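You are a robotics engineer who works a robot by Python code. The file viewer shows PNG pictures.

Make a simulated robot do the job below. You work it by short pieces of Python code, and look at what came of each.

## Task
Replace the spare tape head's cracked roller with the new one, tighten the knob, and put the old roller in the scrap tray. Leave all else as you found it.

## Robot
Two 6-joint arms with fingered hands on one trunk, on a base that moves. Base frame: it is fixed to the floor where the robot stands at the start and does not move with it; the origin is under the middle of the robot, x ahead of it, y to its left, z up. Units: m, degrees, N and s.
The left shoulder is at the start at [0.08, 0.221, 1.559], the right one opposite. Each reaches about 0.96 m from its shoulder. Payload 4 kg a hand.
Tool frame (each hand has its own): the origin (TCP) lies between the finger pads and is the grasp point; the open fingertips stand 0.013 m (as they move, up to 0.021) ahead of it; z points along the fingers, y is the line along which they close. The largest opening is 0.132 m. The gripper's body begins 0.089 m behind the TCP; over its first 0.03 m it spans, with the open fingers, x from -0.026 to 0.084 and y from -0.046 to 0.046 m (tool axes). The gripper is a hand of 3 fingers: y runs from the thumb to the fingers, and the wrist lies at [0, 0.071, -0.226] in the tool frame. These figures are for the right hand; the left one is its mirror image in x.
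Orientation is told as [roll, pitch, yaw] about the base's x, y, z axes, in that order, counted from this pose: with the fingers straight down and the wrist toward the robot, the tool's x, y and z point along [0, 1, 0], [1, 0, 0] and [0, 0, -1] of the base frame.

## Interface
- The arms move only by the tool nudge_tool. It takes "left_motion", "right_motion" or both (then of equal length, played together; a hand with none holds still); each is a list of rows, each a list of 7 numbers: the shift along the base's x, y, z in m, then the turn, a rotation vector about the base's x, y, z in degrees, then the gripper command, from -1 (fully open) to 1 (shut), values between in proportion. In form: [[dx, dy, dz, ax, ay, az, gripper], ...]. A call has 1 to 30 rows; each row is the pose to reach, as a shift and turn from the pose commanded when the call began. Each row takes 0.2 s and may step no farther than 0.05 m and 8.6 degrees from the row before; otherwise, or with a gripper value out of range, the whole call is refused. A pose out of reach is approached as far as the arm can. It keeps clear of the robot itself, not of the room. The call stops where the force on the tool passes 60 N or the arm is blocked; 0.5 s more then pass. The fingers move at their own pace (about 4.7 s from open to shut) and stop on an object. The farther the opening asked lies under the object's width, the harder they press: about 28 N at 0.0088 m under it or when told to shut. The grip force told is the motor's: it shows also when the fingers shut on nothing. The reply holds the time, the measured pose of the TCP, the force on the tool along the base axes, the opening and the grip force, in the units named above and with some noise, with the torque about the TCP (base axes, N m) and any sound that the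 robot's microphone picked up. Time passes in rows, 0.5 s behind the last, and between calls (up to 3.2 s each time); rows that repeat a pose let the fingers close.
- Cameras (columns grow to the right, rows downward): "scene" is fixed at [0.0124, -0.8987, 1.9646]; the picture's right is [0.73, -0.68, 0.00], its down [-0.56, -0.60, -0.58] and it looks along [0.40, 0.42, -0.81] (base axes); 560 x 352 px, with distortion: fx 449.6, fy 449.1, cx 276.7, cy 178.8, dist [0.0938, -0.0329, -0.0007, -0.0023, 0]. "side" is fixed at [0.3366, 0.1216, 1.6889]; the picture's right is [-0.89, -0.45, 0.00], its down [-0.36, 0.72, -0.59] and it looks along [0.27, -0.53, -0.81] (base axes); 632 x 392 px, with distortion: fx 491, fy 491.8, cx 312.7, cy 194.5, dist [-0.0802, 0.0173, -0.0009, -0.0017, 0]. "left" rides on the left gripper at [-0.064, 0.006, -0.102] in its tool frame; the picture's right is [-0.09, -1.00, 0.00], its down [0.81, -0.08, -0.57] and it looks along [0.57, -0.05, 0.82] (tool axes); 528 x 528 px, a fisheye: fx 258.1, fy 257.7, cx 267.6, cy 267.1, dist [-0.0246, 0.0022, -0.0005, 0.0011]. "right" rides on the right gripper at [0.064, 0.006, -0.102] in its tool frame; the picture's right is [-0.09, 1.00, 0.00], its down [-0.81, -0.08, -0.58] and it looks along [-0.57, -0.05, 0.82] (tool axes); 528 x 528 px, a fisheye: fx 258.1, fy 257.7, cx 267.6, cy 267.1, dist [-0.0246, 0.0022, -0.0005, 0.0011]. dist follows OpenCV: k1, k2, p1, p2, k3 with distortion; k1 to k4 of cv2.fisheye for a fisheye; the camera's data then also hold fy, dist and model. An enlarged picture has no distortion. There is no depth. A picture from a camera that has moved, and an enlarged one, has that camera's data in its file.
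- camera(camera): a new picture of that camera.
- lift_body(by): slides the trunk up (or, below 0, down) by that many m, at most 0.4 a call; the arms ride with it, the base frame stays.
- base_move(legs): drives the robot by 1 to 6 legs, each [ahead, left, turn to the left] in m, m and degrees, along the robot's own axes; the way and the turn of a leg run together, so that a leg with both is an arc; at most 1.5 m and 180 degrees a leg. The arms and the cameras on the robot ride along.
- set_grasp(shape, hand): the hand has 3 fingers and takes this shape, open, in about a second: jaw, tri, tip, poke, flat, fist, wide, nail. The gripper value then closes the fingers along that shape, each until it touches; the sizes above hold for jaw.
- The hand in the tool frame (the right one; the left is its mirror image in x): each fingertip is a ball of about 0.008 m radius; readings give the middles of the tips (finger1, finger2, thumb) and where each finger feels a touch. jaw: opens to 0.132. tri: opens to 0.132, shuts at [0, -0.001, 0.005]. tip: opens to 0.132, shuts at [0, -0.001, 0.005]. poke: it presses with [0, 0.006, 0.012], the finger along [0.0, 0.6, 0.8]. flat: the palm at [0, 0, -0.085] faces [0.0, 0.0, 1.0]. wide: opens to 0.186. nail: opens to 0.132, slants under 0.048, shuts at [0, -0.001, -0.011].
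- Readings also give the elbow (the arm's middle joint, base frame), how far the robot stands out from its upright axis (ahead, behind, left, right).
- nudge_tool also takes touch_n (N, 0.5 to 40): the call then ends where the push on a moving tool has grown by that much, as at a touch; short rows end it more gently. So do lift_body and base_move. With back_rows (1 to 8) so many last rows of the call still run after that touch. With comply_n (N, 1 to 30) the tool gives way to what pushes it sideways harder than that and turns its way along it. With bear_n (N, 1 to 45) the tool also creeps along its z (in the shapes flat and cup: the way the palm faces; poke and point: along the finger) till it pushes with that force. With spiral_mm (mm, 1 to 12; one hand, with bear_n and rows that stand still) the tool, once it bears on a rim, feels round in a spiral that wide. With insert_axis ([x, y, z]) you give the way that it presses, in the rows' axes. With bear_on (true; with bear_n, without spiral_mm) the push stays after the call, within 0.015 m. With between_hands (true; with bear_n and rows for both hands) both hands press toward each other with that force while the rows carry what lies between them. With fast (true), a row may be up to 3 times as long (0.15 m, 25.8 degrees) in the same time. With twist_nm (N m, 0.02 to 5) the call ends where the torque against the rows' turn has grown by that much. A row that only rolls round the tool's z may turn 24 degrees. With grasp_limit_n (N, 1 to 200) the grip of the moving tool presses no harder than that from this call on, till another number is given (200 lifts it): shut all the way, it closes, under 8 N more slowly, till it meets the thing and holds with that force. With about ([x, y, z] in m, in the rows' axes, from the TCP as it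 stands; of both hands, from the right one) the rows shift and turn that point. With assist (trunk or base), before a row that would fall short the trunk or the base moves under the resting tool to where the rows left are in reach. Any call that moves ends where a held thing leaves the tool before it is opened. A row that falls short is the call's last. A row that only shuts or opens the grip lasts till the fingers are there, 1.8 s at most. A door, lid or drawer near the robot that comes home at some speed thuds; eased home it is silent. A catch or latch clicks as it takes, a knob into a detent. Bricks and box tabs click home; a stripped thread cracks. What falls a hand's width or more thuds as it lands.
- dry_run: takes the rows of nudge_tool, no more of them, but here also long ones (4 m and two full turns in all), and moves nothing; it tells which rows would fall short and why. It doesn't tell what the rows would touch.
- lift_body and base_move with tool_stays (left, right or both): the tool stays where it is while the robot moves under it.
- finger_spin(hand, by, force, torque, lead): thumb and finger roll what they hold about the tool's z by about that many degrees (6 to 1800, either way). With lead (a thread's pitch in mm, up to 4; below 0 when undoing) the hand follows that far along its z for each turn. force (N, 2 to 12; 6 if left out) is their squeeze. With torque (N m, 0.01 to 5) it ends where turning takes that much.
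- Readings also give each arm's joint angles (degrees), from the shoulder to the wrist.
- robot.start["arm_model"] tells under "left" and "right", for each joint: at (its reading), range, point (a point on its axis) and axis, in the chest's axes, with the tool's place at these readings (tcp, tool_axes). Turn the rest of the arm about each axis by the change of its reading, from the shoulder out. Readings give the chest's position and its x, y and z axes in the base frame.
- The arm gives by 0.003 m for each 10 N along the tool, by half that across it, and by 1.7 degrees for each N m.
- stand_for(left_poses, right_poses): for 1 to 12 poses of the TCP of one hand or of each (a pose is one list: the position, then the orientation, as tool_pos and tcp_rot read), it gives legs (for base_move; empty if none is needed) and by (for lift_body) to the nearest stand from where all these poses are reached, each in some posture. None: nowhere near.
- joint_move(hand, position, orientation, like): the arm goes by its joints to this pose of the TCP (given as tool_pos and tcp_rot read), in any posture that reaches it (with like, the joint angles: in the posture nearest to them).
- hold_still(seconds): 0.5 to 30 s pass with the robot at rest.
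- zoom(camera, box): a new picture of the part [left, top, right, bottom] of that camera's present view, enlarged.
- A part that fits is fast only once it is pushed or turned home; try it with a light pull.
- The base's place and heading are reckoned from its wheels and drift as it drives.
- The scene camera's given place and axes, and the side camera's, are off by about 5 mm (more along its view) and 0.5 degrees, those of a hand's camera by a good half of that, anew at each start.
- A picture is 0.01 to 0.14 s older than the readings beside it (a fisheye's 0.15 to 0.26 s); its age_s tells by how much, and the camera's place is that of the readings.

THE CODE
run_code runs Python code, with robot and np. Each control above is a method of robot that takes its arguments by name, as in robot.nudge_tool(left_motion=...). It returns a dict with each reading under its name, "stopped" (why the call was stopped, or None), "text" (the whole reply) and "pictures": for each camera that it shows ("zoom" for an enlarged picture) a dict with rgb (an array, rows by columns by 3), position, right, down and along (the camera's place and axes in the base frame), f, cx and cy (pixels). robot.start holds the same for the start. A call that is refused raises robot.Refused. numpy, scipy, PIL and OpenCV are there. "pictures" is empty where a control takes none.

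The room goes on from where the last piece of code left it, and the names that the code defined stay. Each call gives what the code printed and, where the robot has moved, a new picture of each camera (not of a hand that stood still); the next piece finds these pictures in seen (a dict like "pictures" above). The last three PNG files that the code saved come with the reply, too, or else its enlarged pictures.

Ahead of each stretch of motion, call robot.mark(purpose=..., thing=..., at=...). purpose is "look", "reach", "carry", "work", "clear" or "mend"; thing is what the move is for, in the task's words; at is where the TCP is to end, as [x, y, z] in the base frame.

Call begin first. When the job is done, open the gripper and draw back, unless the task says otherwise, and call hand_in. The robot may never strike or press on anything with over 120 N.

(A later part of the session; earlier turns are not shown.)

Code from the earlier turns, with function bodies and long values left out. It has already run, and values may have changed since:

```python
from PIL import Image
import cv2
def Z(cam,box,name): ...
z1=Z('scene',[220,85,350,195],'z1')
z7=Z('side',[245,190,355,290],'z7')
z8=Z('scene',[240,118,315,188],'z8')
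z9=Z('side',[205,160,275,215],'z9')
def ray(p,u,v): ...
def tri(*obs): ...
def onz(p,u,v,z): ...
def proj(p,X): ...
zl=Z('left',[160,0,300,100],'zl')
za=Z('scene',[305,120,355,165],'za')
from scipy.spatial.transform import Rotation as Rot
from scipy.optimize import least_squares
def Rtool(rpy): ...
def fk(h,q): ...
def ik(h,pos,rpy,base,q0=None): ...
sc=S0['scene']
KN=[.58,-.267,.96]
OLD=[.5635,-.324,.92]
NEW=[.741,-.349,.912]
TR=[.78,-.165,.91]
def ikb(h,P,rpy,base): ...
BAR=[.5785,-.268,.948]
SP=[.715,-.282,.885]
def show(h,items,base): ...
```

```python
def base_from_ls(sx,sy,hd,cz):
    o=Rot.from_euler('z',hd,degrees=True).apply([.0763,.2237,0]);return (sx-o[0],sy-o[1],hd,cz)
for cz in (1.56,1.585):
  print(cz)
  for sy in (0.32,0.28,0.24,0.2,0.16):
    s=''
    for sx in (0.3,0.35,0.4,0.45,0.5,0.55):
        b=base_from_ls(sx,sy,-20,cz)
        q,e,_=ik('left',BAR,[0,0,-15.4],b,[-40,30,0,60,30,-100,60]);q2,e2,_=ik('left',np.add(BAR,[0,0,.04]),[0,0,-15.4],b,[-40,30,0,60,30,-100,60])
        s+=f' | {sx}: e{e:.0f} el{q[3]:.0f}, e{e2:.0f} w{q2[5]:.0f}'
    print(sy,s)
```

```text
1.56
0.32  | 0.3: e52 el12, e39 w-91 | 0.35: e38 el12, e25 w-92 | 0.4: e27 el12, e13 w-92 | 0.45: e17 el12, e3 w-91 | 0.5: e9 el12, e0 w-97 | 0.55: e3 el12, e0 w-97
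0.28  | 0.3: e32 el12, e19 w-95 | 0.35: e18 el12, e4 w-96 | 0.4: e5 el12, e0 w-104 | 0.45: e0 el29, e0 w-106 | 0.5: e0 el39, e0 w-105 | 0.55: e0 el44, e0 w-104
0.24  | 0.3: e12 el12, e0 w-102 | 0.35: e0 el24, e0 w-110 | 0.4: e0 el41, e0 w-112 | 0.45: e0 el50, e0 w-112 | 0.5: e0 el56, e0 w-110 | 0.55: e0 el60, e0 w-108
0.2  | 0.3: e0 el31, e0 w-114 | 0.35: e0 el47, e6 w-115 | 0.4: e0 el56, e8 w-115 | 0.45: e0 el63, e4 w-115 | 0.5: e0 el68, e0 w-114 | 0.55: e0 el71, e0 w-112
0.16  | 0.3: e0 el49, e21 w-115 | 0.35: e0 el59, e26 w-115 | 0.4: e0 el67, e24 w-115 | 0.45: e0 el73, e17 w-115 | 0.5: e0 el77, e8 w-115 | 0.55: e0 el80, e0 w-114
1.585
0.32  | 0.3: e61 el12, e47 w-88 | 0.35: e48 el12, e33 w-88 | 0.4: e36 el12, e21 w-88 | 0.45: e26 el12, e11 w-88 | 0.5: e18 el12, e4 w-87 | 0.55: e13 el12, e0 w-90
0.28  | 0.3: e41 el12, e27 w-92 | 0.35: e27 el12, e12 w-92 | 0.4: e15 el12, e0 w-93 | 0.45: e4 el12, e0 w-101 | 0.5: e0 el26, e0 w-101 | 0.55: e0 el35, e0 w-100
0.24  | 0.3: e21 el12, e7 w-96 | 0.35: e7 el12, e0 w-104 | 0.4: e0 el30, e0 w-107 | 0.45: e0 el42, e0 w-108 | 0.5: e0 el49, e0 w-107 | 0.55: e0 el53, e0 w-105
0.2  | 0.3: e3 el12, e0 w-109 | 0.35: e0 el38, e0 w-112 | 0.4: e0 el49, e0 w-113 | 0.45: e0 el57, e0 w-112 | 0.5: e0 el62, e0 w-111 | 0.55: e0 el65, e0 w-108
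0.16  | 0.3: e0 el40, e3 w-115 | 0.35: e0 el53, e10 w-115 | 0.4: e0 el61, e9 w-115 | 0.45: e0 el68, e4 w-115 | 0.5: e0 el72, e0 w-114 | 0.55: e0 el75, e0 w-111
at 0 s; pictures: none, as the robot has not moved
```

```python
SP=[.655,-.03,.885]
for base in [(0.30,0.11,-35,1.56),(0.31,0.105,-33,1.56)]:
    print('BASE',base)
    show('left',(('bar',BAR,-15.4),('bar+',np.add(BAR,[0,0,.05]),-15.4),('kn',KN,35),('kn',KN,85),('kn+',np.add(KN,[0,0,.06]),35),('spot',SP,45),('park',[.66,0,1.0],45)),base)
    show('right',(('old',OLD,-135),('old+',np.add(OLD,[0,0,.08]),-135),('new',NEW,-135),('tr',TR,-135),('tr',TR,-105)),base)
zf=Z('scene',[120,110,340,340],'zf')
zk=Z('side',[237,199,342,264],'zk')
```

```text
BASE (0.3, 0.11, -35, 1.56)
left  | bar e0 sh-39,31 el51 w-103,60 | bar+ e0 sh-39,29 el63 w-111,66 | kn e0 sh-38,18 el73 w-80,105 | kn e0 sh-43,11 el82 w-56,159 | kn+ e0 sh-38,18 el83 w-87,111 | spot e0 sh-12,-9 el93 w-84,88 | park e0 sh-7,-13 el116 w-102,96
right  | old e0 sh8,-0 el90 w-89,91 | old+ e0 sh8,-0 el103 w-99,100 | new e0 sh-3,28 el49 w-72,92 | tr e0 sh-23,21 el60 w-62,111 | tr e0 sh-22,29 el48 w-79,83
BASE (0.31, 0.105, -33, 1.56)
left  | bar e0 sh-41,31 el51 w-103,61 | bar+ e0 sh-41,29 el63 w-111,66 | kn e0 sh-40,18 el73 w-79,105 | kn e0 sh-46,11 el82 w-56,160 | kn+ e0 sh-40,18 el83 w-87,111 | spot e0 sh-15,-10 el94 w-84,88 | park e0 sh-10,-13 el116 w-101,97
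right  | old e0 sh11,-3 el93 w-90,90 | old+ e0 sh12,-3 el106 w-100,99 | new e0 sh-0,24 el56 w-75,93 | tr e0 sh-22,17 el65 w-63,113 | tr e0 sh-20,24 el55 w-80,85
zf (350, 560, 3) {'position': array([ 0.0124, -0.8987,  1.9646]), 'right': array([ 0.7317, -0.6817,  0.    ]), 'down': array([-0.5555, -0.5962, -0.5796]), 'along': array([ 0.3951,  0.424 , -0.8149]), 'f': 689.5, 'cx': 350.0, 'cy': 105.1, 'age_s': 0.016}
zk (389, 632, 3) {'position': array([0.3366, 0.1216, 1.6889]), 'right': array([-0.8932, -0.4497,  0.    ]), 'down': array([-0.3628,  0.7204, -0.5911]), 'along': array([ 0.2659, -0.528 , -0.8066]), 'f': 2932.0, 'cx': 454.8, 'cy': -26.7, 'age_s': 0.045}
at 0 s; pictures: zf.png, zk.png
```

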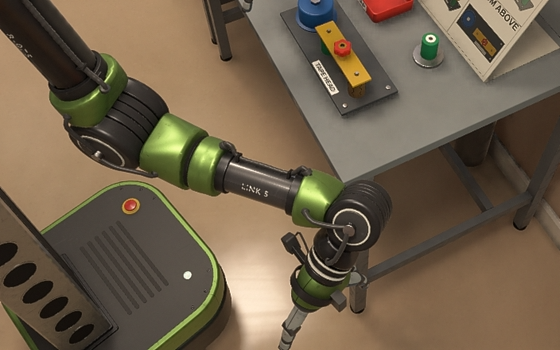

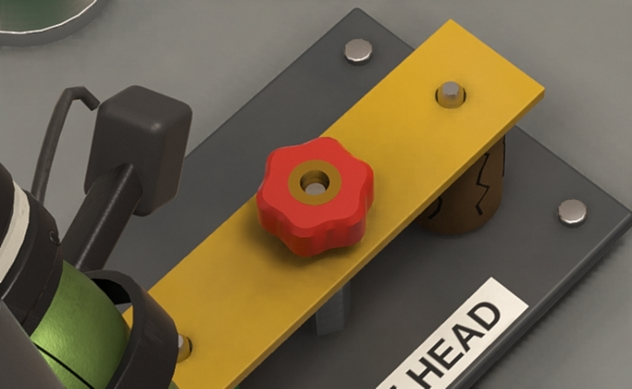

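```python
print('far leg',onz(sc,194,150,0))
def brief(r,hs=('left','right')):
    global last
    last=r
    print('t',r.get('time_s'),'stopped:',r.get('stopped'))
    for h in hs:
        print(' ',h,*[f"{k}={r.get(h+'_'+k)}" for k in ('tool_pos','tcp_rot','force','torque','finger_gap','grip_force','fingertips','joint angles')])
    known=set(robot.start.keys())
    for k in r:
        if k not in known: print('  ',k,r[k])
robot.mark(purpose='reach',thing='knob',at=[0.695,-0.288,1.0])
v=Rot.from_euler('z',17.4,degrees=True).apply([0.296,0.113,0])/0.9845
r=robot.base_move(legs=[[float(v[0]),float(v[1]),-35]])
print(r['text']);last=r
```

```text
far leg [0.7615 0.5833 0.    ]
time_s: 2.7
left_tool_pos: [0.6929, -0.296, 0.9981]
left_tcp_rot: [0.2, 0.2, -35.8]
left_force: [0.2, 0.4, 0.1]
left_torque: [0.01, 0.01, 0.01]
left_finger_gap: 0.1317
left_grip_force: 0.0
left_shape: jaw
left_fingertips: [[-0.0122, 0.0734, 0.0055], [0.0122, 0.0737, 0.0055], [-0.0011, -0.0747, 0.0041]]
left_joint angles: [-30.4, 49.9, 0.0, 26.1, 20.3, -110.6, 31.7]
left_elbow: [0.619, -0.0403, 1.3453]
right_tool_pos: [0.1088, -0.52, 0.9421]
right_tcp_rot: [0.1, 0.2, -35.7]
right_force: [-0.5, 0.0, -0.2]
right_torque: [-0.02, 0.0, 0.03]
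right_finger_gap: 0.1318
right_grip_force: 0.1
right_shape: jaw
right_fingertips: [[0.012, 0.0737, 0.005], [-0.012, 0.0737, 0.0044], [-0.0006, -0.0747, 0.0031]]
right_joint angles: [63.1, 10.8, 0.0, 80.7, -37.1, -108.1, -69.7]
right_elbow: [0.2201, -0.2206, 1.1953]
trunk travel left (down, up): [-0.811, 0.029]
robot x, y, heading: [0.2956, 0.1104, -35.7]
stands out: [0.697, 0.29, 0.317, 0.674]
chest position: [0.2993, 0.1072, 1.5586]
chest axes: [[0.8124, -0.5831, -0.0034], [0.5831, 0.8124, 0.0014], [0.0019, -0.0031, 1.0]]
at 3 s; pictures: scene, right, left, side
```

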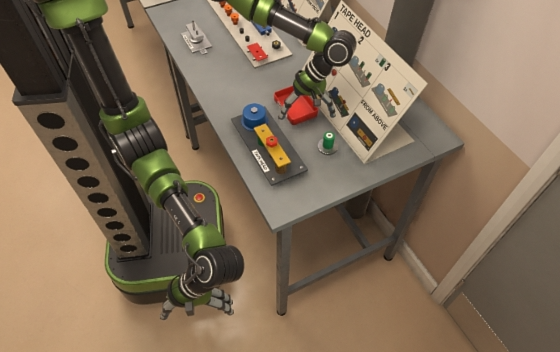

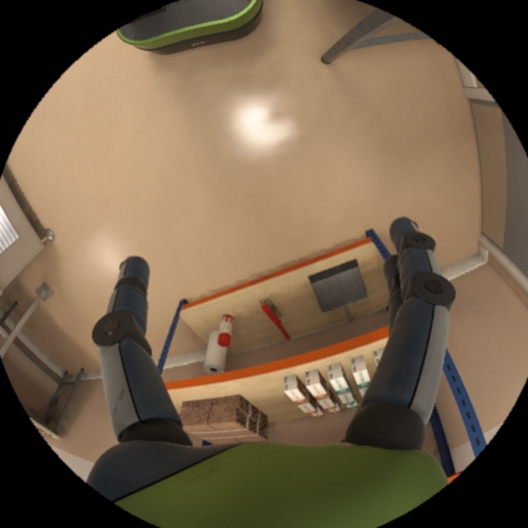

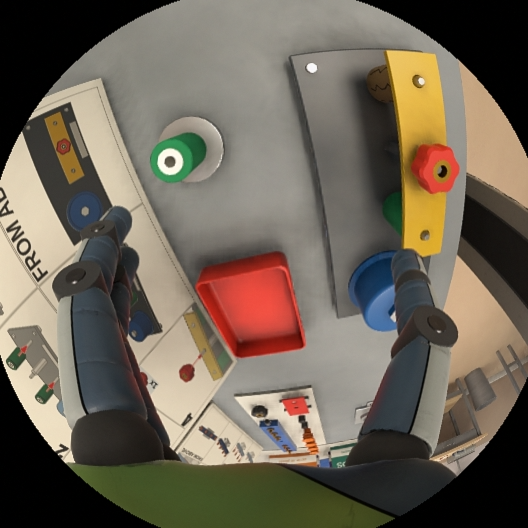

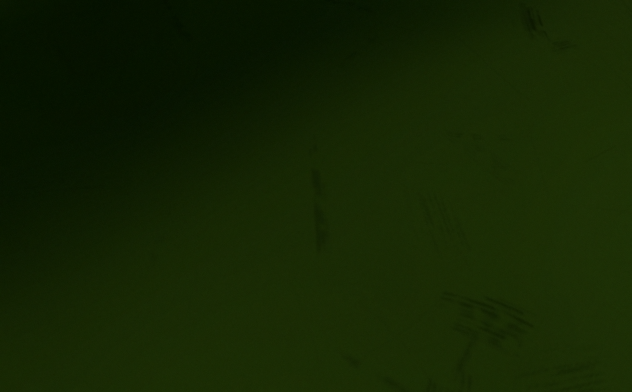

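```python
V={}
def snap(name,cam,box=None,save=True,scale=1):
    r=robot.zoom(camera=cam,box=[int(b) for b in box]) if box is not None else robot.camera(camera=cam)
    p=dict(r['pictures']['zoom' if box is not None else cam]);p['cam']=cam
    V[name]=p
    if save:
        im=Image.fromarray(p['rgb'])
        if scale!=1: im=im.resize((im.width*scale,im.height*scale),Image.LANCZOS)
        im.save(name+'.png')
    return p,r
p,r=snap('L1','left',save=False);print(r.keys());print({k:v for k,v in p.items() if k!='rgb'})
p,r=snap('L1a','left',[130,105,230,205]);print({k:v for k,v in p.items() if k!='rgb'})
p,r=snap('L1b','left',[370,135,480,265]);print({k:v for k,v in p.items() if k!='rgb'})
p,r=snap('L1','left',scale=2);print({k:v for k,v in p.items() if k!='rgb'})
```

```text
dict_keys(['stopped', 'text', 'taken', 'pictures'])
{'position': array([ 0.66  , -0.3515,  1.1004]), 'right': array([-0.8629,  0.5054,  0.0018]), 'down': array([0.4137, 0.7045, 0.5767]), 'along': array([ 0.2902,  0.4983, -0.817 ]), 'f': 258.1, 'cx': 267.6, 'cy': 267.1, 'fy': 257.7, 'dist': array([-0.0246,  0.0022, -0.0005,  0.0011]), 'model': 'fisheye', 'age_s': 0.192, 'cam': 'left'}
{'position': array([ 0.66  , -0.3515,  1.1004]), 'right': array([-0.8629,  0.5054,  0.0018]), 'down': array([0.4137, 0.7045, 0.5767]), 'along': array([ 0.2902,  0.4983, -0.817 ]), 'f': 880.0, 'cx': 646.0, 'cy': 746.0, 'age_s': 0.192, 'cam': 'left'}
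{'position': array([ 0.66  , -0.3515,  1.1004]), 'right': array([-0.8629,  0.5054,  0.0018]), 'down': array([0.4137, 0.7045, 0.5767]), 'along': array([ 0.2902,  0.4983, -0.817 ]), 'f': 603.6, 'cx': -254.1, 'cy': 510.1, 'age_s': 0.192, 'cam': 'left'}
{'position': array([ 0.66  , -0.3515,  1.1004]), 'right': array([-0.8629,  0.5054,  0.0018]), 'down': array([0.4137, 0.7045, 0.5767]), 'along': array([ 0.2902,  0.4983, -0.817 ]), 'f': 258.1, 'cx': 267.6, 'cy': 267.1, 'fy': 257.7, 'dist': array([-0.0246,  0.0022, -0.0005,  0.0011]), 'model': 'fisheye', 'age_s': 0.192, 'cam': 'left'}
at 3 s; pictures: L1a.png, L1b.png, L1.png
```

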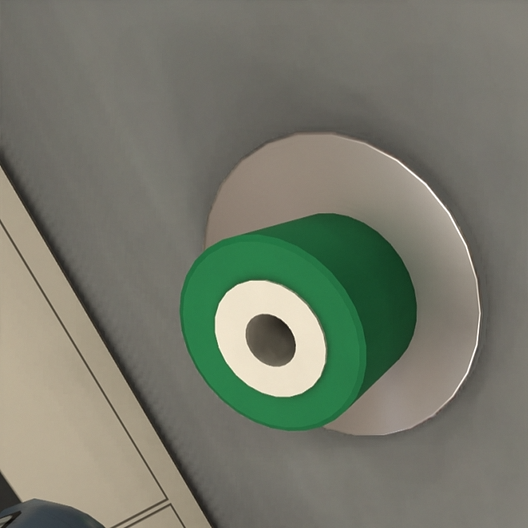

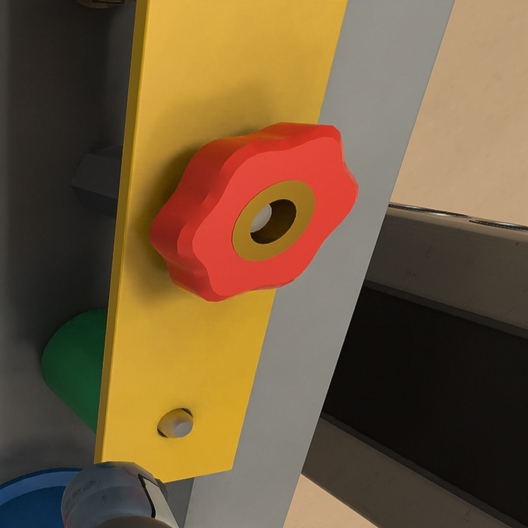

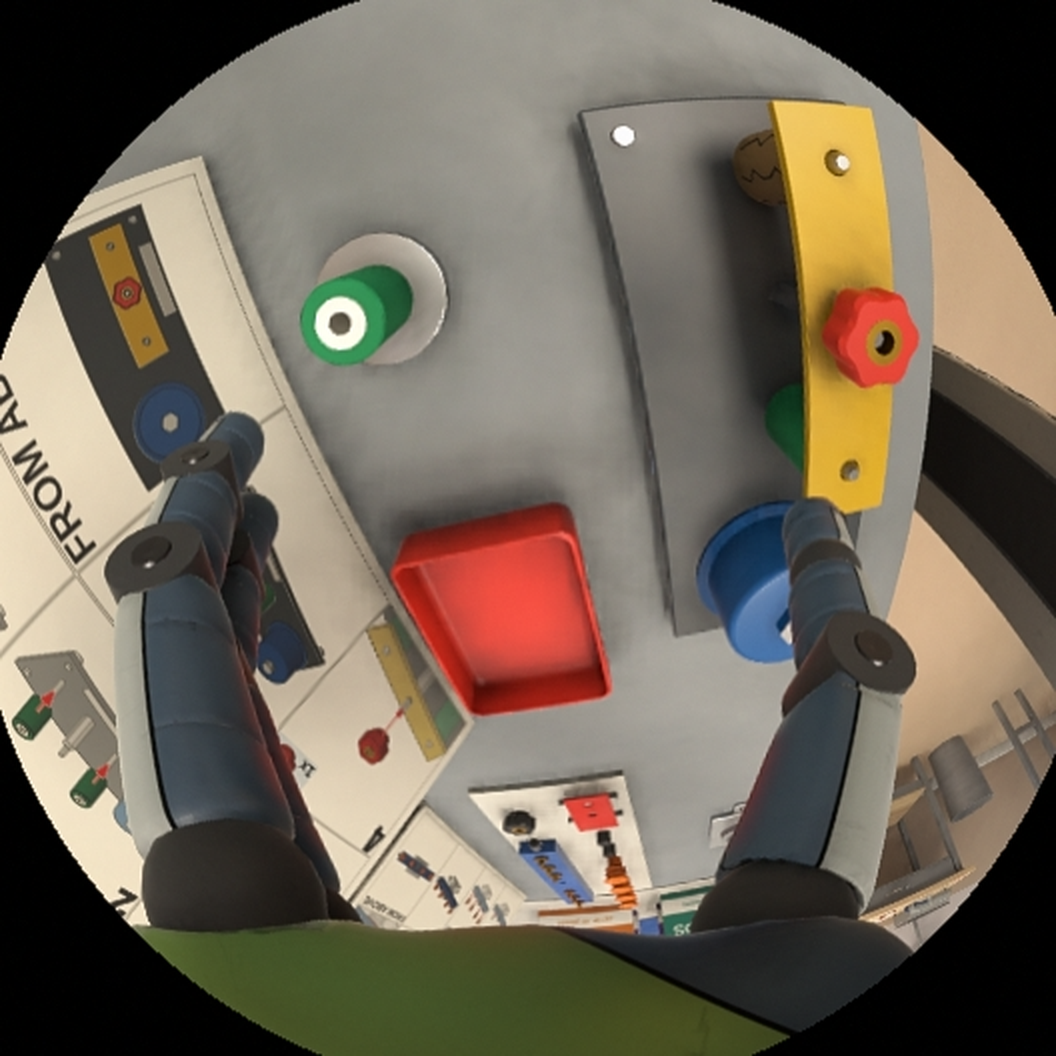

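```python
L1=V['L1']
def h2(u,v): return (u-.5)/2,(v-.5)/2
print('knob',onz(V['L1b'],273,221,.966),tri((V['L1b'],273,221),(z8,251,108)),tri((V['L1b'],273,221),(z7,274,153)))
print('pinB',onz(L1,*h2(843,163),.95),'pinA',onz(V['L1b'],181,427,.95))
for z in (.94,.945,.95):
    c=[onz(L1,*h2(773,101),z),onz(L1,*h2(870,109),z),onz(V['L1b'],232,469,z)]
    print(z,c,np.linalg.norm(c[0]-c[1]),np.linalg.norm(c[1]-c[2]))
print('new',onz(V['L1a'],270.5,339.5,.927),tri((V['L1a'],270.5,339.5),(z8,539,86)))
print('tray',[onz(L1,*h2(*q),.9) for q in ((393,568),(577,525),(610,697),(472,714))])
def tips(r,h):
    R=Rtool(r[h+'_tcp_rot']);return np.array(r[h+'_tool_pos'])+np.array(r[h+'_fingertips'])@R.T
print([proj(L1,t)*2 for t in tips(last,'left')])
def overlay(name,pts=(),circ=(),balls=(),scale=2):
    p=V[name];im=cv2.resize(p['rgb'],None,fx=scale,fy=scale,interpolation=cv2.INTER_CUBIC).copy()
    f=lambda X:tuple(int(round((c+.5)*scale-.5)) for c in proj(p,X))
    for X in pts: cv2.drawMarker(im,f(X),(255,0,255),cv2.MARKER_CROSS,10,1)
    for X,rad in circ:
        for a in np.arange(0,6.28,.1): cv2.circle(im,f(np.array(X)+rad*np.array([np.cos(a),np.sin(a),0])),1,(0,255,255),-1)
    for X,rad in balls:
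        d=X-p['position'];d/=np.linalg.norm(d);e1=np.cross(d,[0,0,1.]);e1/=np.linalg.norm(e1);e2=np.cross(d,e1)
        for a in np.arange(0,6.28,.1): cv2.circle(im,f(X+rad*(e1*np.cos(a)+e2*np.sin(a))),1,(0,255,0),-1)
    Image.fromarray(im).save(name+'_o.png')
snap('L1f','left',[85,190,165,280],save=False);snap('L1t','left',[375,230,445,300],save=False)
B=[(t,.008) for t in tips(last,'left')]
overlay('L1f',balls=B,scale=1);overlay('L1t',balls=B,scale=1)
for n in ('L1f','L1t'): print(n,V[n]['f'],[proj(V[n],t) for t,_ in B])
```

```text
knob [ 0.5786 -0.2774  0.966 ] (array([ 0.5786, -0.274 ,  0.9688]), [0.0043, 0.0043]) (array([ 0.5773, -0.2719,  0.9596]), [0.0033, 0.0033])
pinB [ 0.5625 -0.3322  0.95  ] pinA [ 0.5947 -0.2229  0.95  ]
0.94 [array([ 0.5714, -0.3578,  0.94  ]), array([ 0.5341, -0.3467,  0.94  ]), array([ 0.5788, -0.1906,  0.94  ])] 0.0388830975433264 0.16237645054675043
0.945 [array([ 0.5742, -0.3576,  0.945 ]), array([ 0.5381, -0.3469,  0.945 ]), array([ 0.5813, -0.1956,  0.945 ])] 0.037671030911676555 0.15731484049230057
0.95 [array([ 0.5769, -0.3574,  0.95  ]), array([ 0.542, -0.347,  0.95 ]), array([ 0.5838, -0.2007,  0.95  ])] 0.03645896428002672 0.15225323043785077
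new [ 0.7347 -0.3583  0.927 ] (array([ 0.7285, -0.3583,  0.9454]), [0.0017, 0.0017])
tray [array([ 0.8049, -0.2483,  0.9   ]), array([ 0.7116, -0.2243,  0.9   ]), array([ 0.7548, -0.0938,  0.9   ]), array([ 0.843 , -0.1232,  0.9   ])]
[array([249.6923, 435.1911]), array([264.0186, 515.1347]), array([804.6612, 520.8669])]
L1f 1083.9 [array([299.2276, 200.3785]), array([351.5743, 394.0701]), array([1614.1058,  407.5429])]
L1t 1325.0 [array([-1427.1029,   -14.2332]), array([-1363.1123,   222.5427]), array([180.2535, 239.0125])]
at 3 s; pictures: L1f_o.png, L1t_o.png
```

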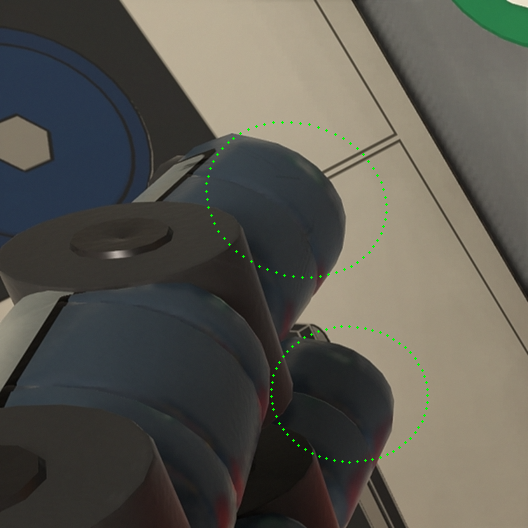

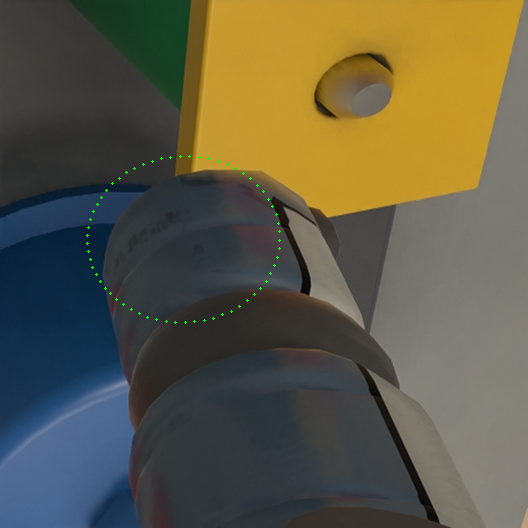

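```python
snap('L1c','left',[375,40,450,110]);snap('L1d','left',[280,40,340,100])
from scipy.spatial.transform import Slerp
from scipy.interpolate import PchipInterpolator
G={'left':-1.,'right':-1.}
def gv(gap): return float(np.clip(1-2*gap/.132,-1,1))
def pose(h): return np.array(last[h+'_tool_pos'],float),np.array(last[h+'_tcp_rot'],float)
def plan(h,wps,n=None,step=.035,astep=7.):
    """wps: list of (pos, rpy or None, grip or None); smooth path through them"""
    p0,e0=pose(h);P=[p0];E=[e0];Gs=[G[h]]
    for p,e,g in wps:
        P.append(np.array(p,float));e=E[-1].copy() if e is None else np.array(e,float)
        E.append(e);Gs.append(Gs[-1] if g is None else g)
    P=np.array(P);E=np.array(E);E[:,2]=np.degrees(np.unwrap(np.radians(E[:,2])))
    d=np.maximum(np.maximum(np.linalg.norm(np.diff(P,axis=0),axis=1)/step,np.linalg.norm(np.diff(E,axis=0),axis=1)/astep),.3)
    s=np.r_[0,np.cumsum(d)]
    f=PchipInterpolator(s,np.c_[P,E,Gs])
    if n is None: n=int(min(30,max(2,np.ceil(s[-1]*1.1+1.5))))
    w=np.ones(n)
    if n>3: w[0]=w[-1]=.45
    if n>7: w[1]=w[-2]=.85
    u=np.cumsum(w)/w.sum()*s[-1]
    Rs=Rot.from_euler('xyz',e0,degrees=True);rows=[]
    for x in f(u):
        rv=(Rot.from_euler('xyz',x[3:6],degrees=True)*Rs.inv()).as_rotvec(degrees=True)
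        rows.append([float(a) for a in (*(x[:3]-p0),*rv,np.clip(x[6],-1,1))])
    return rows
def run(show=True,**kw):
    hs=[h for h in ('left','right') if h in kw]
    a={(k+'_motion' if k in hs else k):v for k,v in kw.items()}
    r=robot.nudge_tool(**a)
    for h in hs: G[h]=kw[h][-1][6]
    brief(r,hs);return r
robot.mark(purpose='reach',thing='knob',at=[0.5775,-0.277,0.962])
r=robot.set_grasp(shape='tip',hand='left');brief(r,['left'])
rows=plan('left',[([.5775,-.277,1.0],[0,0,35],gv(.066))])
print(len(rows),robot.dry_run(left_motion=rows)['text'])
r=run(left=rows)
```

```text
t 3.6 stopped: None
  left tool_pos=[0.6919, -0.2965, 0.9996] tcp_rot=[0.2, 0.1, -35.8] force=[0.1, 0.4, 0.2] torque=[0.02, 0.01, -0.02] finger_gap=0.1317 grip_force=0.0 fingertips=[[-0.0122, 0.0734, 0.0055], [0.0122, 0.0737, 0.0055], [-0.0011, -0.0747, 0.0041]] joint angles=[-30.4, 49.9, 0.0, 26.2, 20.3, -110.7, 31.6]
13 every row is in reach
left fingertips at the last pose, as now bent (base frame): [[0.644, -0.241, 0.996], [0.63, -0.222, 0.996], [0.515, -0.317, 0.997]]
t 6.7 stopped: None
  left tool_pos=[0.5769, -0.276, 1.001] tcp_rot=[0.0, 0.0, 35.1] force=[0.3, 0.5, 0.5] torque=[0.01, 0.01, 0.05] finger_gap=0.063 grip_force=0.1 fingertips=[[-0.0121, 0.0384, 0.0044], [0.0119, 0.0382, 0.0052], [-0.0009, -0.0413, 0.0035]] joint angles=[-37.7, 18.3, 0.0, 80.1, 37.6, -84.7, 109.4]
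   left joints allow a turn about the tool's z of [60.0, -50.0]
at 7 s; pictures: scene, left, side, L1c.png, L1d.png
```

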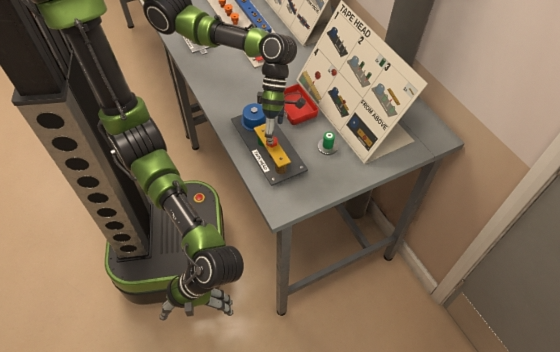

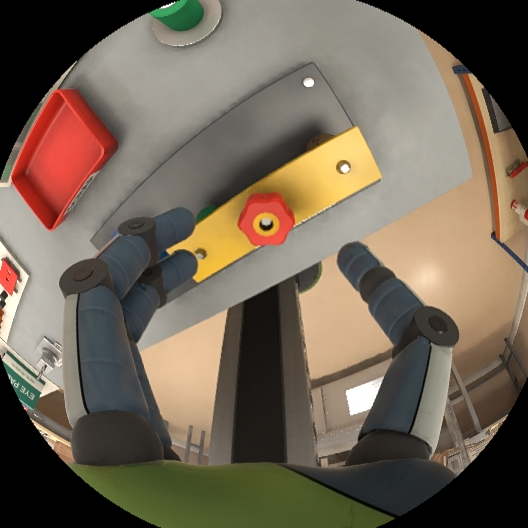

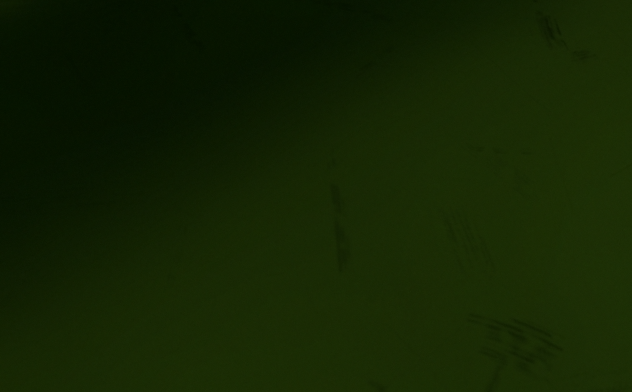

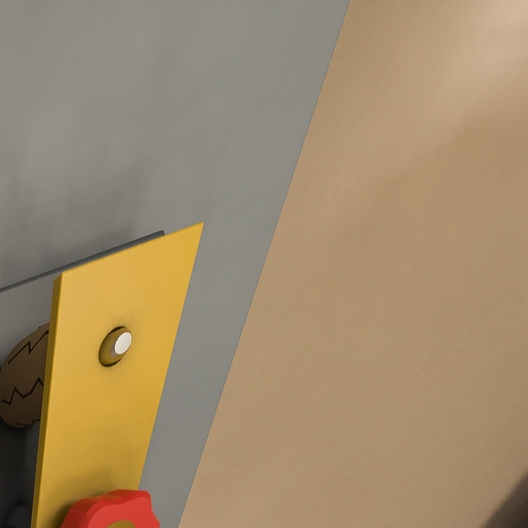

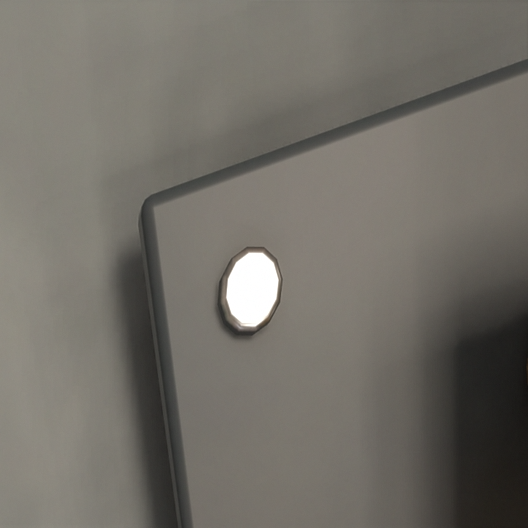

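```python
snap('L2','left',save=False)
snap('L2a','left',[180,180,300,300]);snap('L2b','left',[300,115,390,205]);snap('L2c','left',[280,50,340,110]);
for n in ('L2','L2a','L2b','L2c','L1c'):print({k:v for k,v in V[n].items() if k!='rgb'})
R_L2=last
```

```text
{'position': array([ 0.6185, -0.3243,  1.1014]), 'right': array([-0.7606, -0.6492, -0.0017]), 'down': array([-0.5323,  0.6222,  0.574 ]), 'along': array([-0.3716,  0.4376, -0.8188]), 'f': 258.1, 'cx': 267.6, 'cy': 267.1, 'fy': 257.7, 'dist': array([-0.0246,  0.0022, -0.0005,  0.0011]), 'model': 'fisheye', 'age_s': 0.181, 'cam': 'left'}
{'position': array([ 0.6185, -0.3243,  1.1014]), 'right': array([-0.7606, -0.6492, -0.0017]), 'down': array([-0.5323,  0.6222,  0.574 ]), 'along': array([-0.3716,  0.4376, -0.8188]), 'f': 1049.4, 'cx': 389.0, 'cy': 387.2, 'age_s': 0.181, 'cam': 'left'}
{'position': array([ 0.6185, -0.3243,  1.1014]), 'right': array([-0.7606, -0.6492, -0.0017]), 'down': array([-0.5323,  0.6222,  0.574 ]), 'along': array([-0.3716,  0.4376, -0.8188]), 'f': 1045.1, 'cx': -119.5, 'cy': 786.4, 'age_s': 0.181, 'cam': 'left'}
{'position': array([ 0.6185, -0.3243,  1.1014]), 'right': array([-0.7606, -0.6492, -0.0017]), 'down': array([-0.5323,  0.6222,  0.574 ]), 'along': array([-0.3716,  0.4376, -0.8188]), 'f': 1055.9, 'cx': 22.2, 'cy': 1274.6, 'age_s': 0.181, 'cam': 'left'}
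{'position': array([ 0.66  , -0.3515,  1.1004]), 'right': array([-0.8629,  0.5054,  0.0018]), 'down': array([0.4137, 0.7045, 0.5767]), 'along': array([ 0.2902,  0.4983, -0.817 ]), 'f': 325.7, 'cx': -170.6, 'cy': 698.2, 'age_s': 0.192, 'cam': 'left'}
at 7 s; pictures: L2a.png, L2b.png, L2c.png
```

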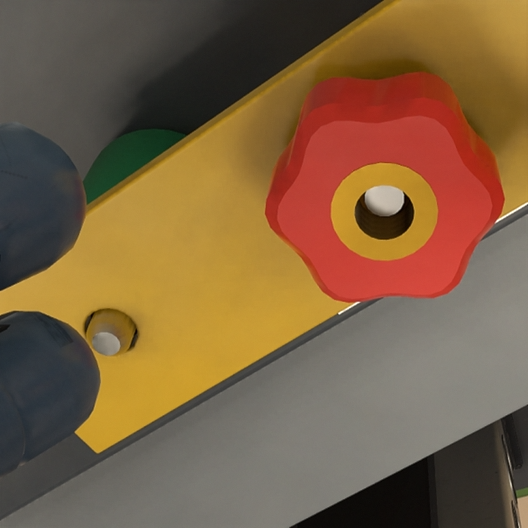

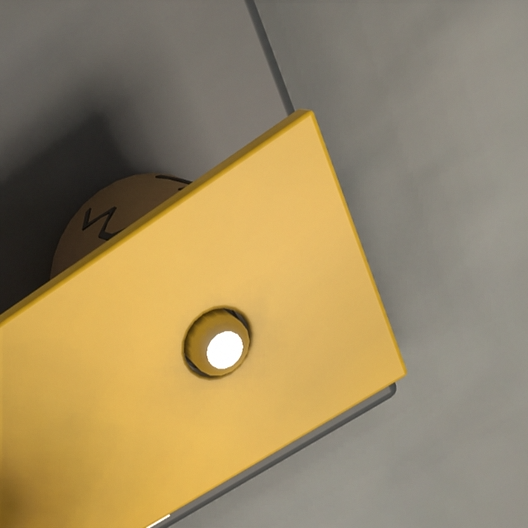

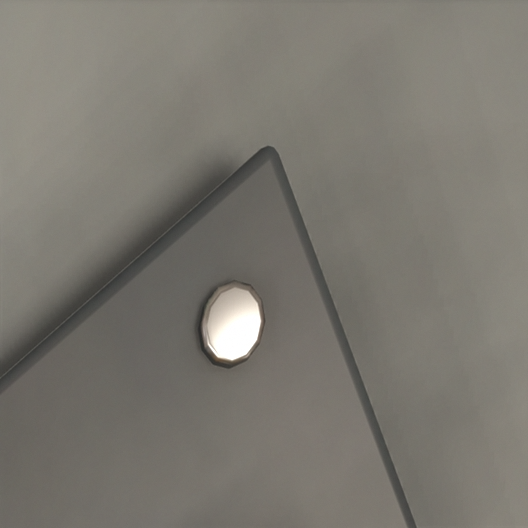

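```python
for n,p,c in (('z7',z7,'side'),('z8',z8,'scene'),('z9',z9,'side'),('zk',zk,'side'),('z1',z1,'scene'),('za',za,'scene'),('zl',zl,'left')):
    V[n]=dict(p);V[n]['cam']=c;V[n]['old']=True
OBS=[('knob','zk',314.5,182),('knob','z8',251,108),('knob','L1b',273,221),('knob','L2a',384.5,212),
('pinB','zk',450,88.5),('pinB','z8',297.5,199),('pinB','L1c',122.5,343),('pinB','L2b',225,350),
('pinA','z8',206,59),('pinA','zl',423,184),('pinA','L1t',370,99),('pinA','L2a',105.5,343.5),
('c1','zk',451,18),('c1','z8',345,219),('c1','L1c',62,274),('c1','L2b',312,111),
('c2','zk',545,90),('c2','z8',285,243),('c2','L1c',203.5,222.5),('c2','L2b',406,375),
('c3','z8',162,48),('c3','zl',453,267),('c3','L1t',478,188),('c3','L2a',98,453),
('c4','z8',222,28),('c4','zl',376,230),
('s1','zk',358,49),('s1','z8',400,244),('s1','L1d',252,289),('s1','L2c',233.5,324),
('s2','zk',572,210),('s2','z8',260,303),
('new','z9',302,122),('new','za',275,119),('new','L1a',270.5,339.5)]
CAMS=['left','right','scene','side']
CAL={c:np.zeros(6) for c in CAMS};DR=np.zeros(3)
def corr(p,cal=None,dr=None):
    cal=CAL if cal is None else cal;dr=DR if dr is None else dr
    if isinstance(p,str):p=V[p]
    q=dict(p);Rc=np.array([p['right'],p['down'],p['along']]).T;c=cal[p['cam']]
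    pos=p['position']+Rc@c[:3];Rc=Rc@Rot.from_rotvec(c[3:]).as_matrix()
    if p.get('old') or p['cam'] in('scene','side'):
        Rz=Rot.from_rotvec([0,0,dr[2]]).as_matrix();o=np.array([.3,.11,0])
        pos=Rz@(pos-o)+o+[dr[0],dr[1],0];Rc=Rz@Rc
    q['position']=pos;q['right'],q['down'],q['along']=Rc.T
    return q
LEVEL=[('pinA','pinB'),('c1','c2'),('c1','c3'),('c1','c4'),('s1','s2')]
PRIOR=[]
def BA(verbose=True):
    global CAL,DR,PT
    names=sorted({o[0] for o in OBS})
    X0=[tri(*[(V[v],u,w) for n_,v,u,w in OBS if n_==n])[0] for n in names]
    loc=[]
    for n,v,u,w in OBS:
        p=V[v];_,d=ray(p,u,w);loc.append(np.array([p['right'],p['down'],p['along']])@d)
    def un(x): return {c:x[6*i:6*i+6] for i,c in enumerate(CAMS)},x[24:27],dict(zip(names,x[27:].reshape(-1,3)))
    def f(x):
        cal,dr,P=un(x);res=[];cs={v:corr(V[v],cal,dr) for v in {o[1] for o in OBS}}
        for (n,v,u,w),l in zip(OBS,loc):
            q=cs[v];d=np.array([q['right'],q['down'],q['along']]).T@l
            res+=list(np.cross(P[n]-q['position'],d)/(.0006 if q['cam'] in('scene','side') else .0004))
        for c in CAMS:
            k=1 if c in('scene','side') else .55
            res+=list(cal[c][:3]/(np.array([.004,.004,.006])*k))+list(cal[c][3:]/(np.radians(.4)*k))
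        res+=list(dr/[.008,.008,.015])
        for a,b in LEVEL: res.append((P[a][2]-P[b][2])/.0005)
        for a,X,s in PRIOR: res+=list((P[a]-X)/s)
        return np.array(res)
    s=least_squares(f,np.r_[np.zeros(27),np.ravel(X0)],x_scale=.001)
    CAL,DR,PT=un(s.x);sd=np.sqrt(np.diag(np.linalg.inv(s.jac.T@s.jac)))
    if verbose:
        print('cost',2*s.cost,'drift',DR)
        for i,c in enumerate(CAMS[:2]):print(c,CAL[c][:3]*1000,np.degrees(CAL[c][3:]),sd[6*i:6*i+3]*1000)
        for i,n in enumerate(names):print(n,PT[n],sd[27+3*i:30+3*i]*1000)
        print([(o[0],o[1],round(float(np.linalg.norm(s.fun[3*i:3*i+3])),1)) for i,o in enumerate(OBS) if np.linalg.norm(s.fun[3*i:3*i+3])>1.8])
BA()
d=PT['pinA']-PT['pinB'];print(np.linalg.norm(d),np.degrees(np.arctan2(d[1],d[0]))-90,(PT['pinA']+PT['pinB'])/2)
q=corr('L2a');zk_=PT['knob'][2]
lob=[onz(q,u,v,zk_-.001)-PT['knob'] for u,v in ((268,212),(503,205),(335,302),(441,297))];print([(np.linalg.norm(l[:2]),np.degrees(np.arctan2(l[1],l[0]))) for l in lob])
print('hole',np.linalg.norm(onz(q,355,212,zk_)-onz(q,414,212,zk_)))
```

```text
cost 23.808724043924286 drift [ 0.001   0.0007 -0.0076]
left [ 1.3346 -0.1018  0.1065] [-0.1134  0.0496  0.0954] [0.5767 1.5211 2.2609]
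right [-0.  0. -0.] [ 0. -0. -0.] [2.2 2.2 3.3]
c1 [ 0.5705 -0.3566  0.9402] [0.4119 0.3628 3.0516]
c2 [ 0.5329 -0.3457  0.9401] [0.5642 0.4578 3.0452]
c3 [ 0.5777 -0.19    0.9407] [0.7466 1.0159 3.0647]
c4 [ 0.6157 -0.2008  0.94  ] [0.7838 0.9935 3.0965]
knob [ 0.5743 -0.2734  0.9611] [0.5275 0.634  2.9942]
new [ 0.7342 -0.3571  0.925 ] [0.9075 0.5725 3.5066]
pinA [ 0.5906 -0.2156  0.9442] [0.63   0.8811 3.0432]
pinB [ 0.5577 -0.3304  0.9443] [0.4761 0.4342 3.0359]
s1 [ 0.6096 -0.3656  0.8877] [0.3068 0.3236 3.3087]
s2 [ 0.5192 -0.3399  0.8877] [0.7462 0.7236 3.3094]
[]
0.11945378571821982 -15.985299483930717 [ 0.5741 -0.273   0.9442]
[(np.float64(0.017114148024914067), np.float64(41.806635597967734)), (np.float64(0.0174365807465135), np.float64(-137.22279234550172)), (np.float64(0.017522743460833063), np.float64(104.36783982928735)), (np.float64(0.017242207855393907), np.float64(161.0209979537934))]
hole 0.008625625013473073
at 7 s; pictures: none, as the robot has not moved
```

```python
KN=PT['knob'].copy()
def yv(yaw): return np.array([np.cos(np.radians(yaw)),np.sin(np.radians(yaw)),0])
T=np.r_[KN[:2],.958]-.0008*yv(42)
robot.mark(purpose='reach',thing='knob',at=T.tolist())
r=run(left=plan('left',[(T+[0,0,.02],[0,0,42],gv(.058)),(T,None,gv(.052))],n=5))
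snap('L3','left',save=False);snap('L3a','left',[190,190,350,350]);snap('L3b','left',[320,150,420,250]);snap('S3','scene',[240,118,315,188]);R_L3=last
```

```text
t 9.0 stopped: None
  left tool_pos=[0.5748, -0.2734, 0.9587] tcp_rot=[0.0, -0.4, 42.0] force=[0.2, 0.1, 0.3] torque=[0.0, 0.0, 0.01] finger_gap=0.0512 grip_force=0.0 fingertips=[[-0.0126, 0.035, 0.0059], [0.0126, 0.0342, 0.0059], [0.0006, -0.0353, 0.0044]] joint angles=[-38.4, 16.6, 0.0, 75.6, 36.4, -75.3, 111.9]
   left joints allow a turn about the tool's z of [90.0, -50.0]
at 9 s; pictures: scene, left, side, L3a.png, L3b.png, S3.png
```

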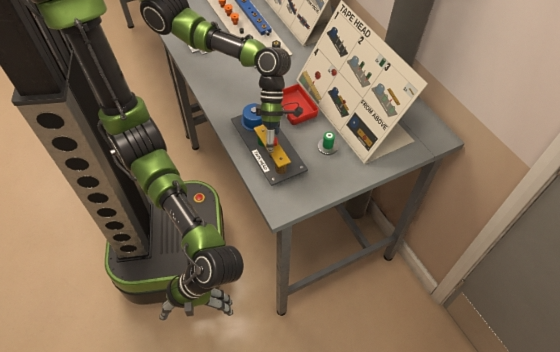

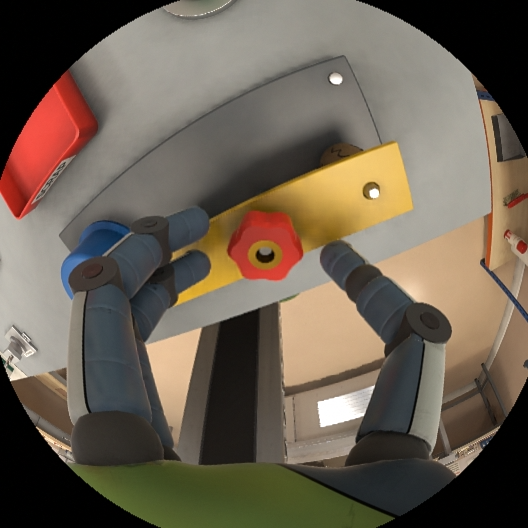

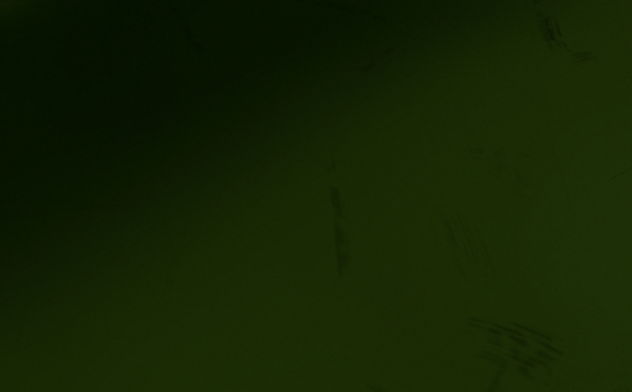

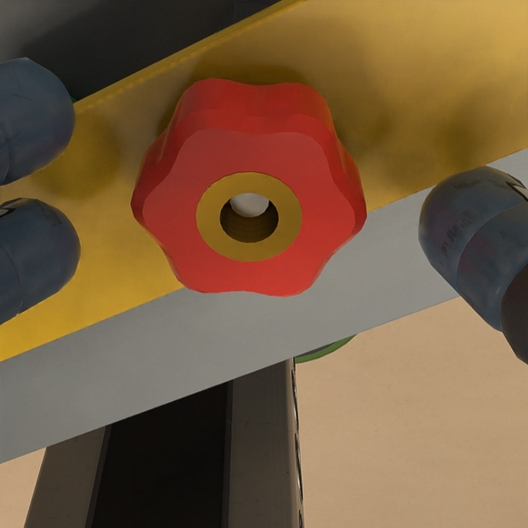

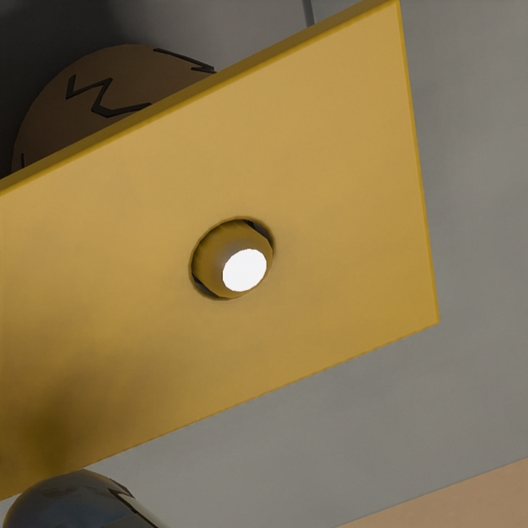

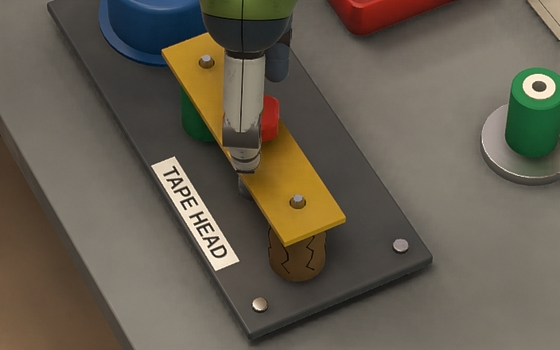

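```python
OBS+=[('knob','L3a',249,216.5),('pinB','L3b',244.5,270),('c2','L3b',440,322)]
BA()
def ov(name,**k):
    V['_']=corr(name);overlay('_',**k);import os;os.replace('__o.png',name+'_o.png')
B=[(t,.008) for t in tips(last,'left')]
snap('S3b','scene',[258,120,290,152],save=False)
ov('S3b',balls=B,pts=[PT[n] for n in ('pinA','pinB','knob')],scale=2)
ov('L3a',balls=B,pts=[PT['knob']],scale=1)
```

```text
cost 51.59829808100104 drift [ 0.0015 -0.0016 -0.0067]
left [ 0.9707  0.2111 -1.7401] [-0.1763  0.2335  0.1614] [0.5114 1.5137 2.2142]
right [-0.  0.  0.] [ 0. -0. -0.] [2.2 2.2 3.3]
c1 [ 0.5712 -0.357   0.9441] [0.3849 0.3483 2.9381]
c2 [ 0.5336 -0.3464  0.9441] [0.5291 0.423  2.9244]
c3 [ 0.5782 -0.1924  0.9446] [0.7188 0.8985 2.9505]
c4 [ 0.6156 -0.2029  0.9439] [0.7639 0.9019 2.9816]
knob [ 0.5747 -0.2748  0.9647] [0.4971 0.5623 2.8808]
new [ 0.733  -0.3574  0.9288] [0.8618 0.5637 3.4076]
pinA [ 0.5909 -0.2176  0.948 ] [0.6051 0.781  2.9321]
pinB [ 0.5582 -0.3312  0.9483] [0.4442 0.3862 2.9194]
s1 [ 0.6097 -0.3659  0.8921] [0.3005 0.3198 3.1766]
s2 [ 0.5202 -0.3407  0.892 ] [0.7195 0.704  3.1766]
[('pinB', 'L3b', 2.2), ('c2', 'L3b', 2.4)]
at 9 s; pictures: S3b_o.png, L3a_o.png
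```

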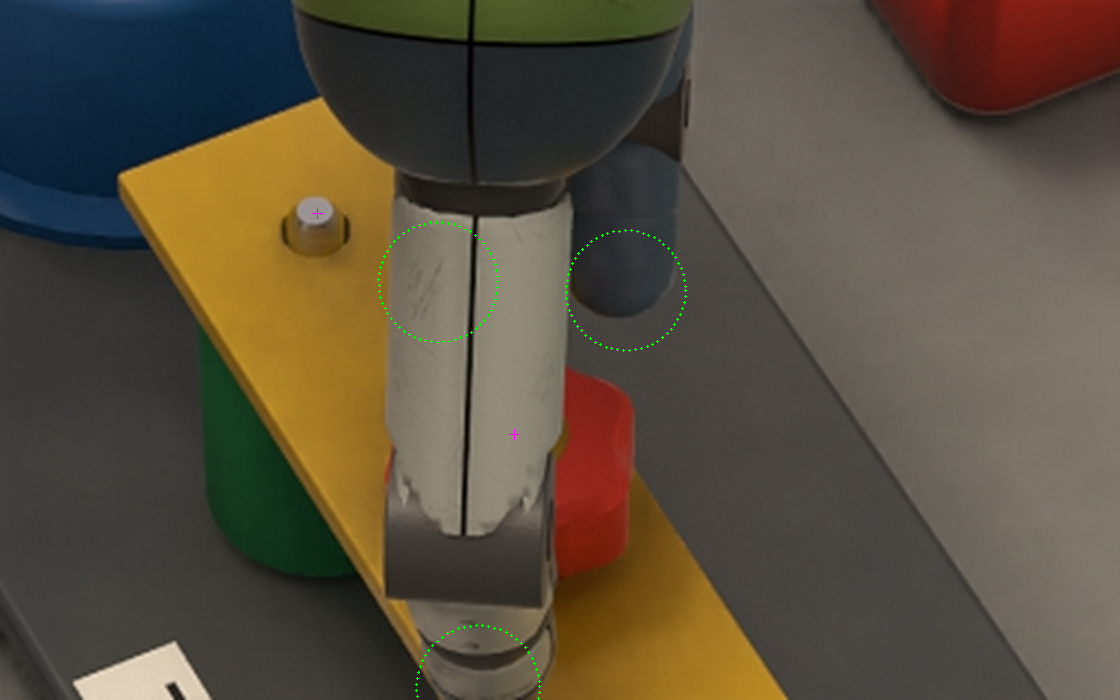

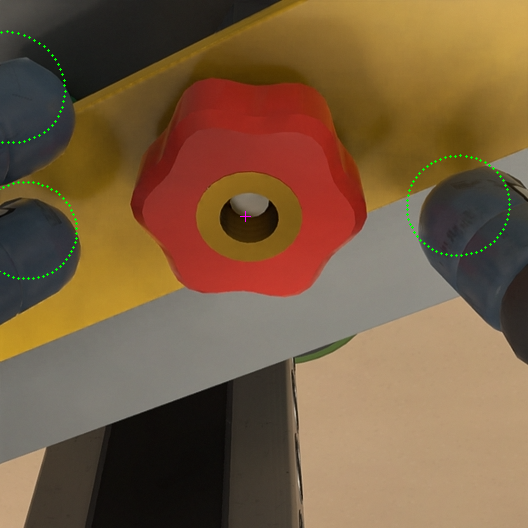

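```python
robot.mark(purpose='work',thing='knob',at=(T+[0,0,.003]).tolist())
r=robot.finger_spin(hand='left',by=-720,force=8,torque=1.0,lead=-1.25)
print(r['text']);last=r
snap('L4a','left',[190,190,350,350]);snap('S4','scene',[240,118,315,188])
```

```text
time_s: 71.0
left_tool_pos: [0.5729, -0.2732, 0.9585]
left_tcp_rot: [0.5, 0.2, 71.3]
left_force: [0.2, 0.8, 1.1]
left_mean force: [-0.15, 0.09, -0.56]
left_torque: [-0.02, 0.0, 0.04]
left_finger_gap: 0.0349
left_grip_force: 0.0
left_shape: tip
left_fingertips: [[-0.0118, 0.0248, 0.0045], [0.0123, 0.0251, 0.0054], [0.0002, -0.0251, 0.0035]]
left_joint angles: [-40.8, 12.2, 0.0, 81.6, 23.7, -60.5, 142.4]
left_elbow: [0.5163, 0.1331, 1.1991]
right_tool_pos: [0.1066, -0.5208, 0.9407]
right_tcp_rot: [0.1, 0.1, -35.7]
right_force: [-0.4, -0.3, 0.1]
right_mean force: [0.01, 0.05, 0.04]
right_torque: [0.03, -0.02, 0.01]
right_finger_gap: 0.1318
right_grip_force: 0.0
right_shape: jaw
right_fingertips: [[0.012, 0.0737, 0.005], [-0.012, 0.0737, 0.0044], [-0.0006, -0.0747, 0.0031]]
right_joint angles: [63.1, 10.9, 0.0, 80.6, -37.1, -108.1, -69.6]
right_elbow: [0.2171, -0.2226, 1.1975]
trunk travel left (down, up): [-0.811, 0.029]
robot x, y, heading: [0.2956, 0.1104, -35.7]
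stands out: [0.536, 0.29, 0.319, 0.675]
chest position: [0.2978, 0.1091, 1.5589]
chest axes: [[0.8123, -0.5832, -0.0016], [0.5832, 0.8123, 0.0016], [0.0003, -0.0023, 1.0]]
fingers rolled: -450.0
strokes: 8
at 71 s; pictures: scene, left, side, L4a.png, S4.png
```

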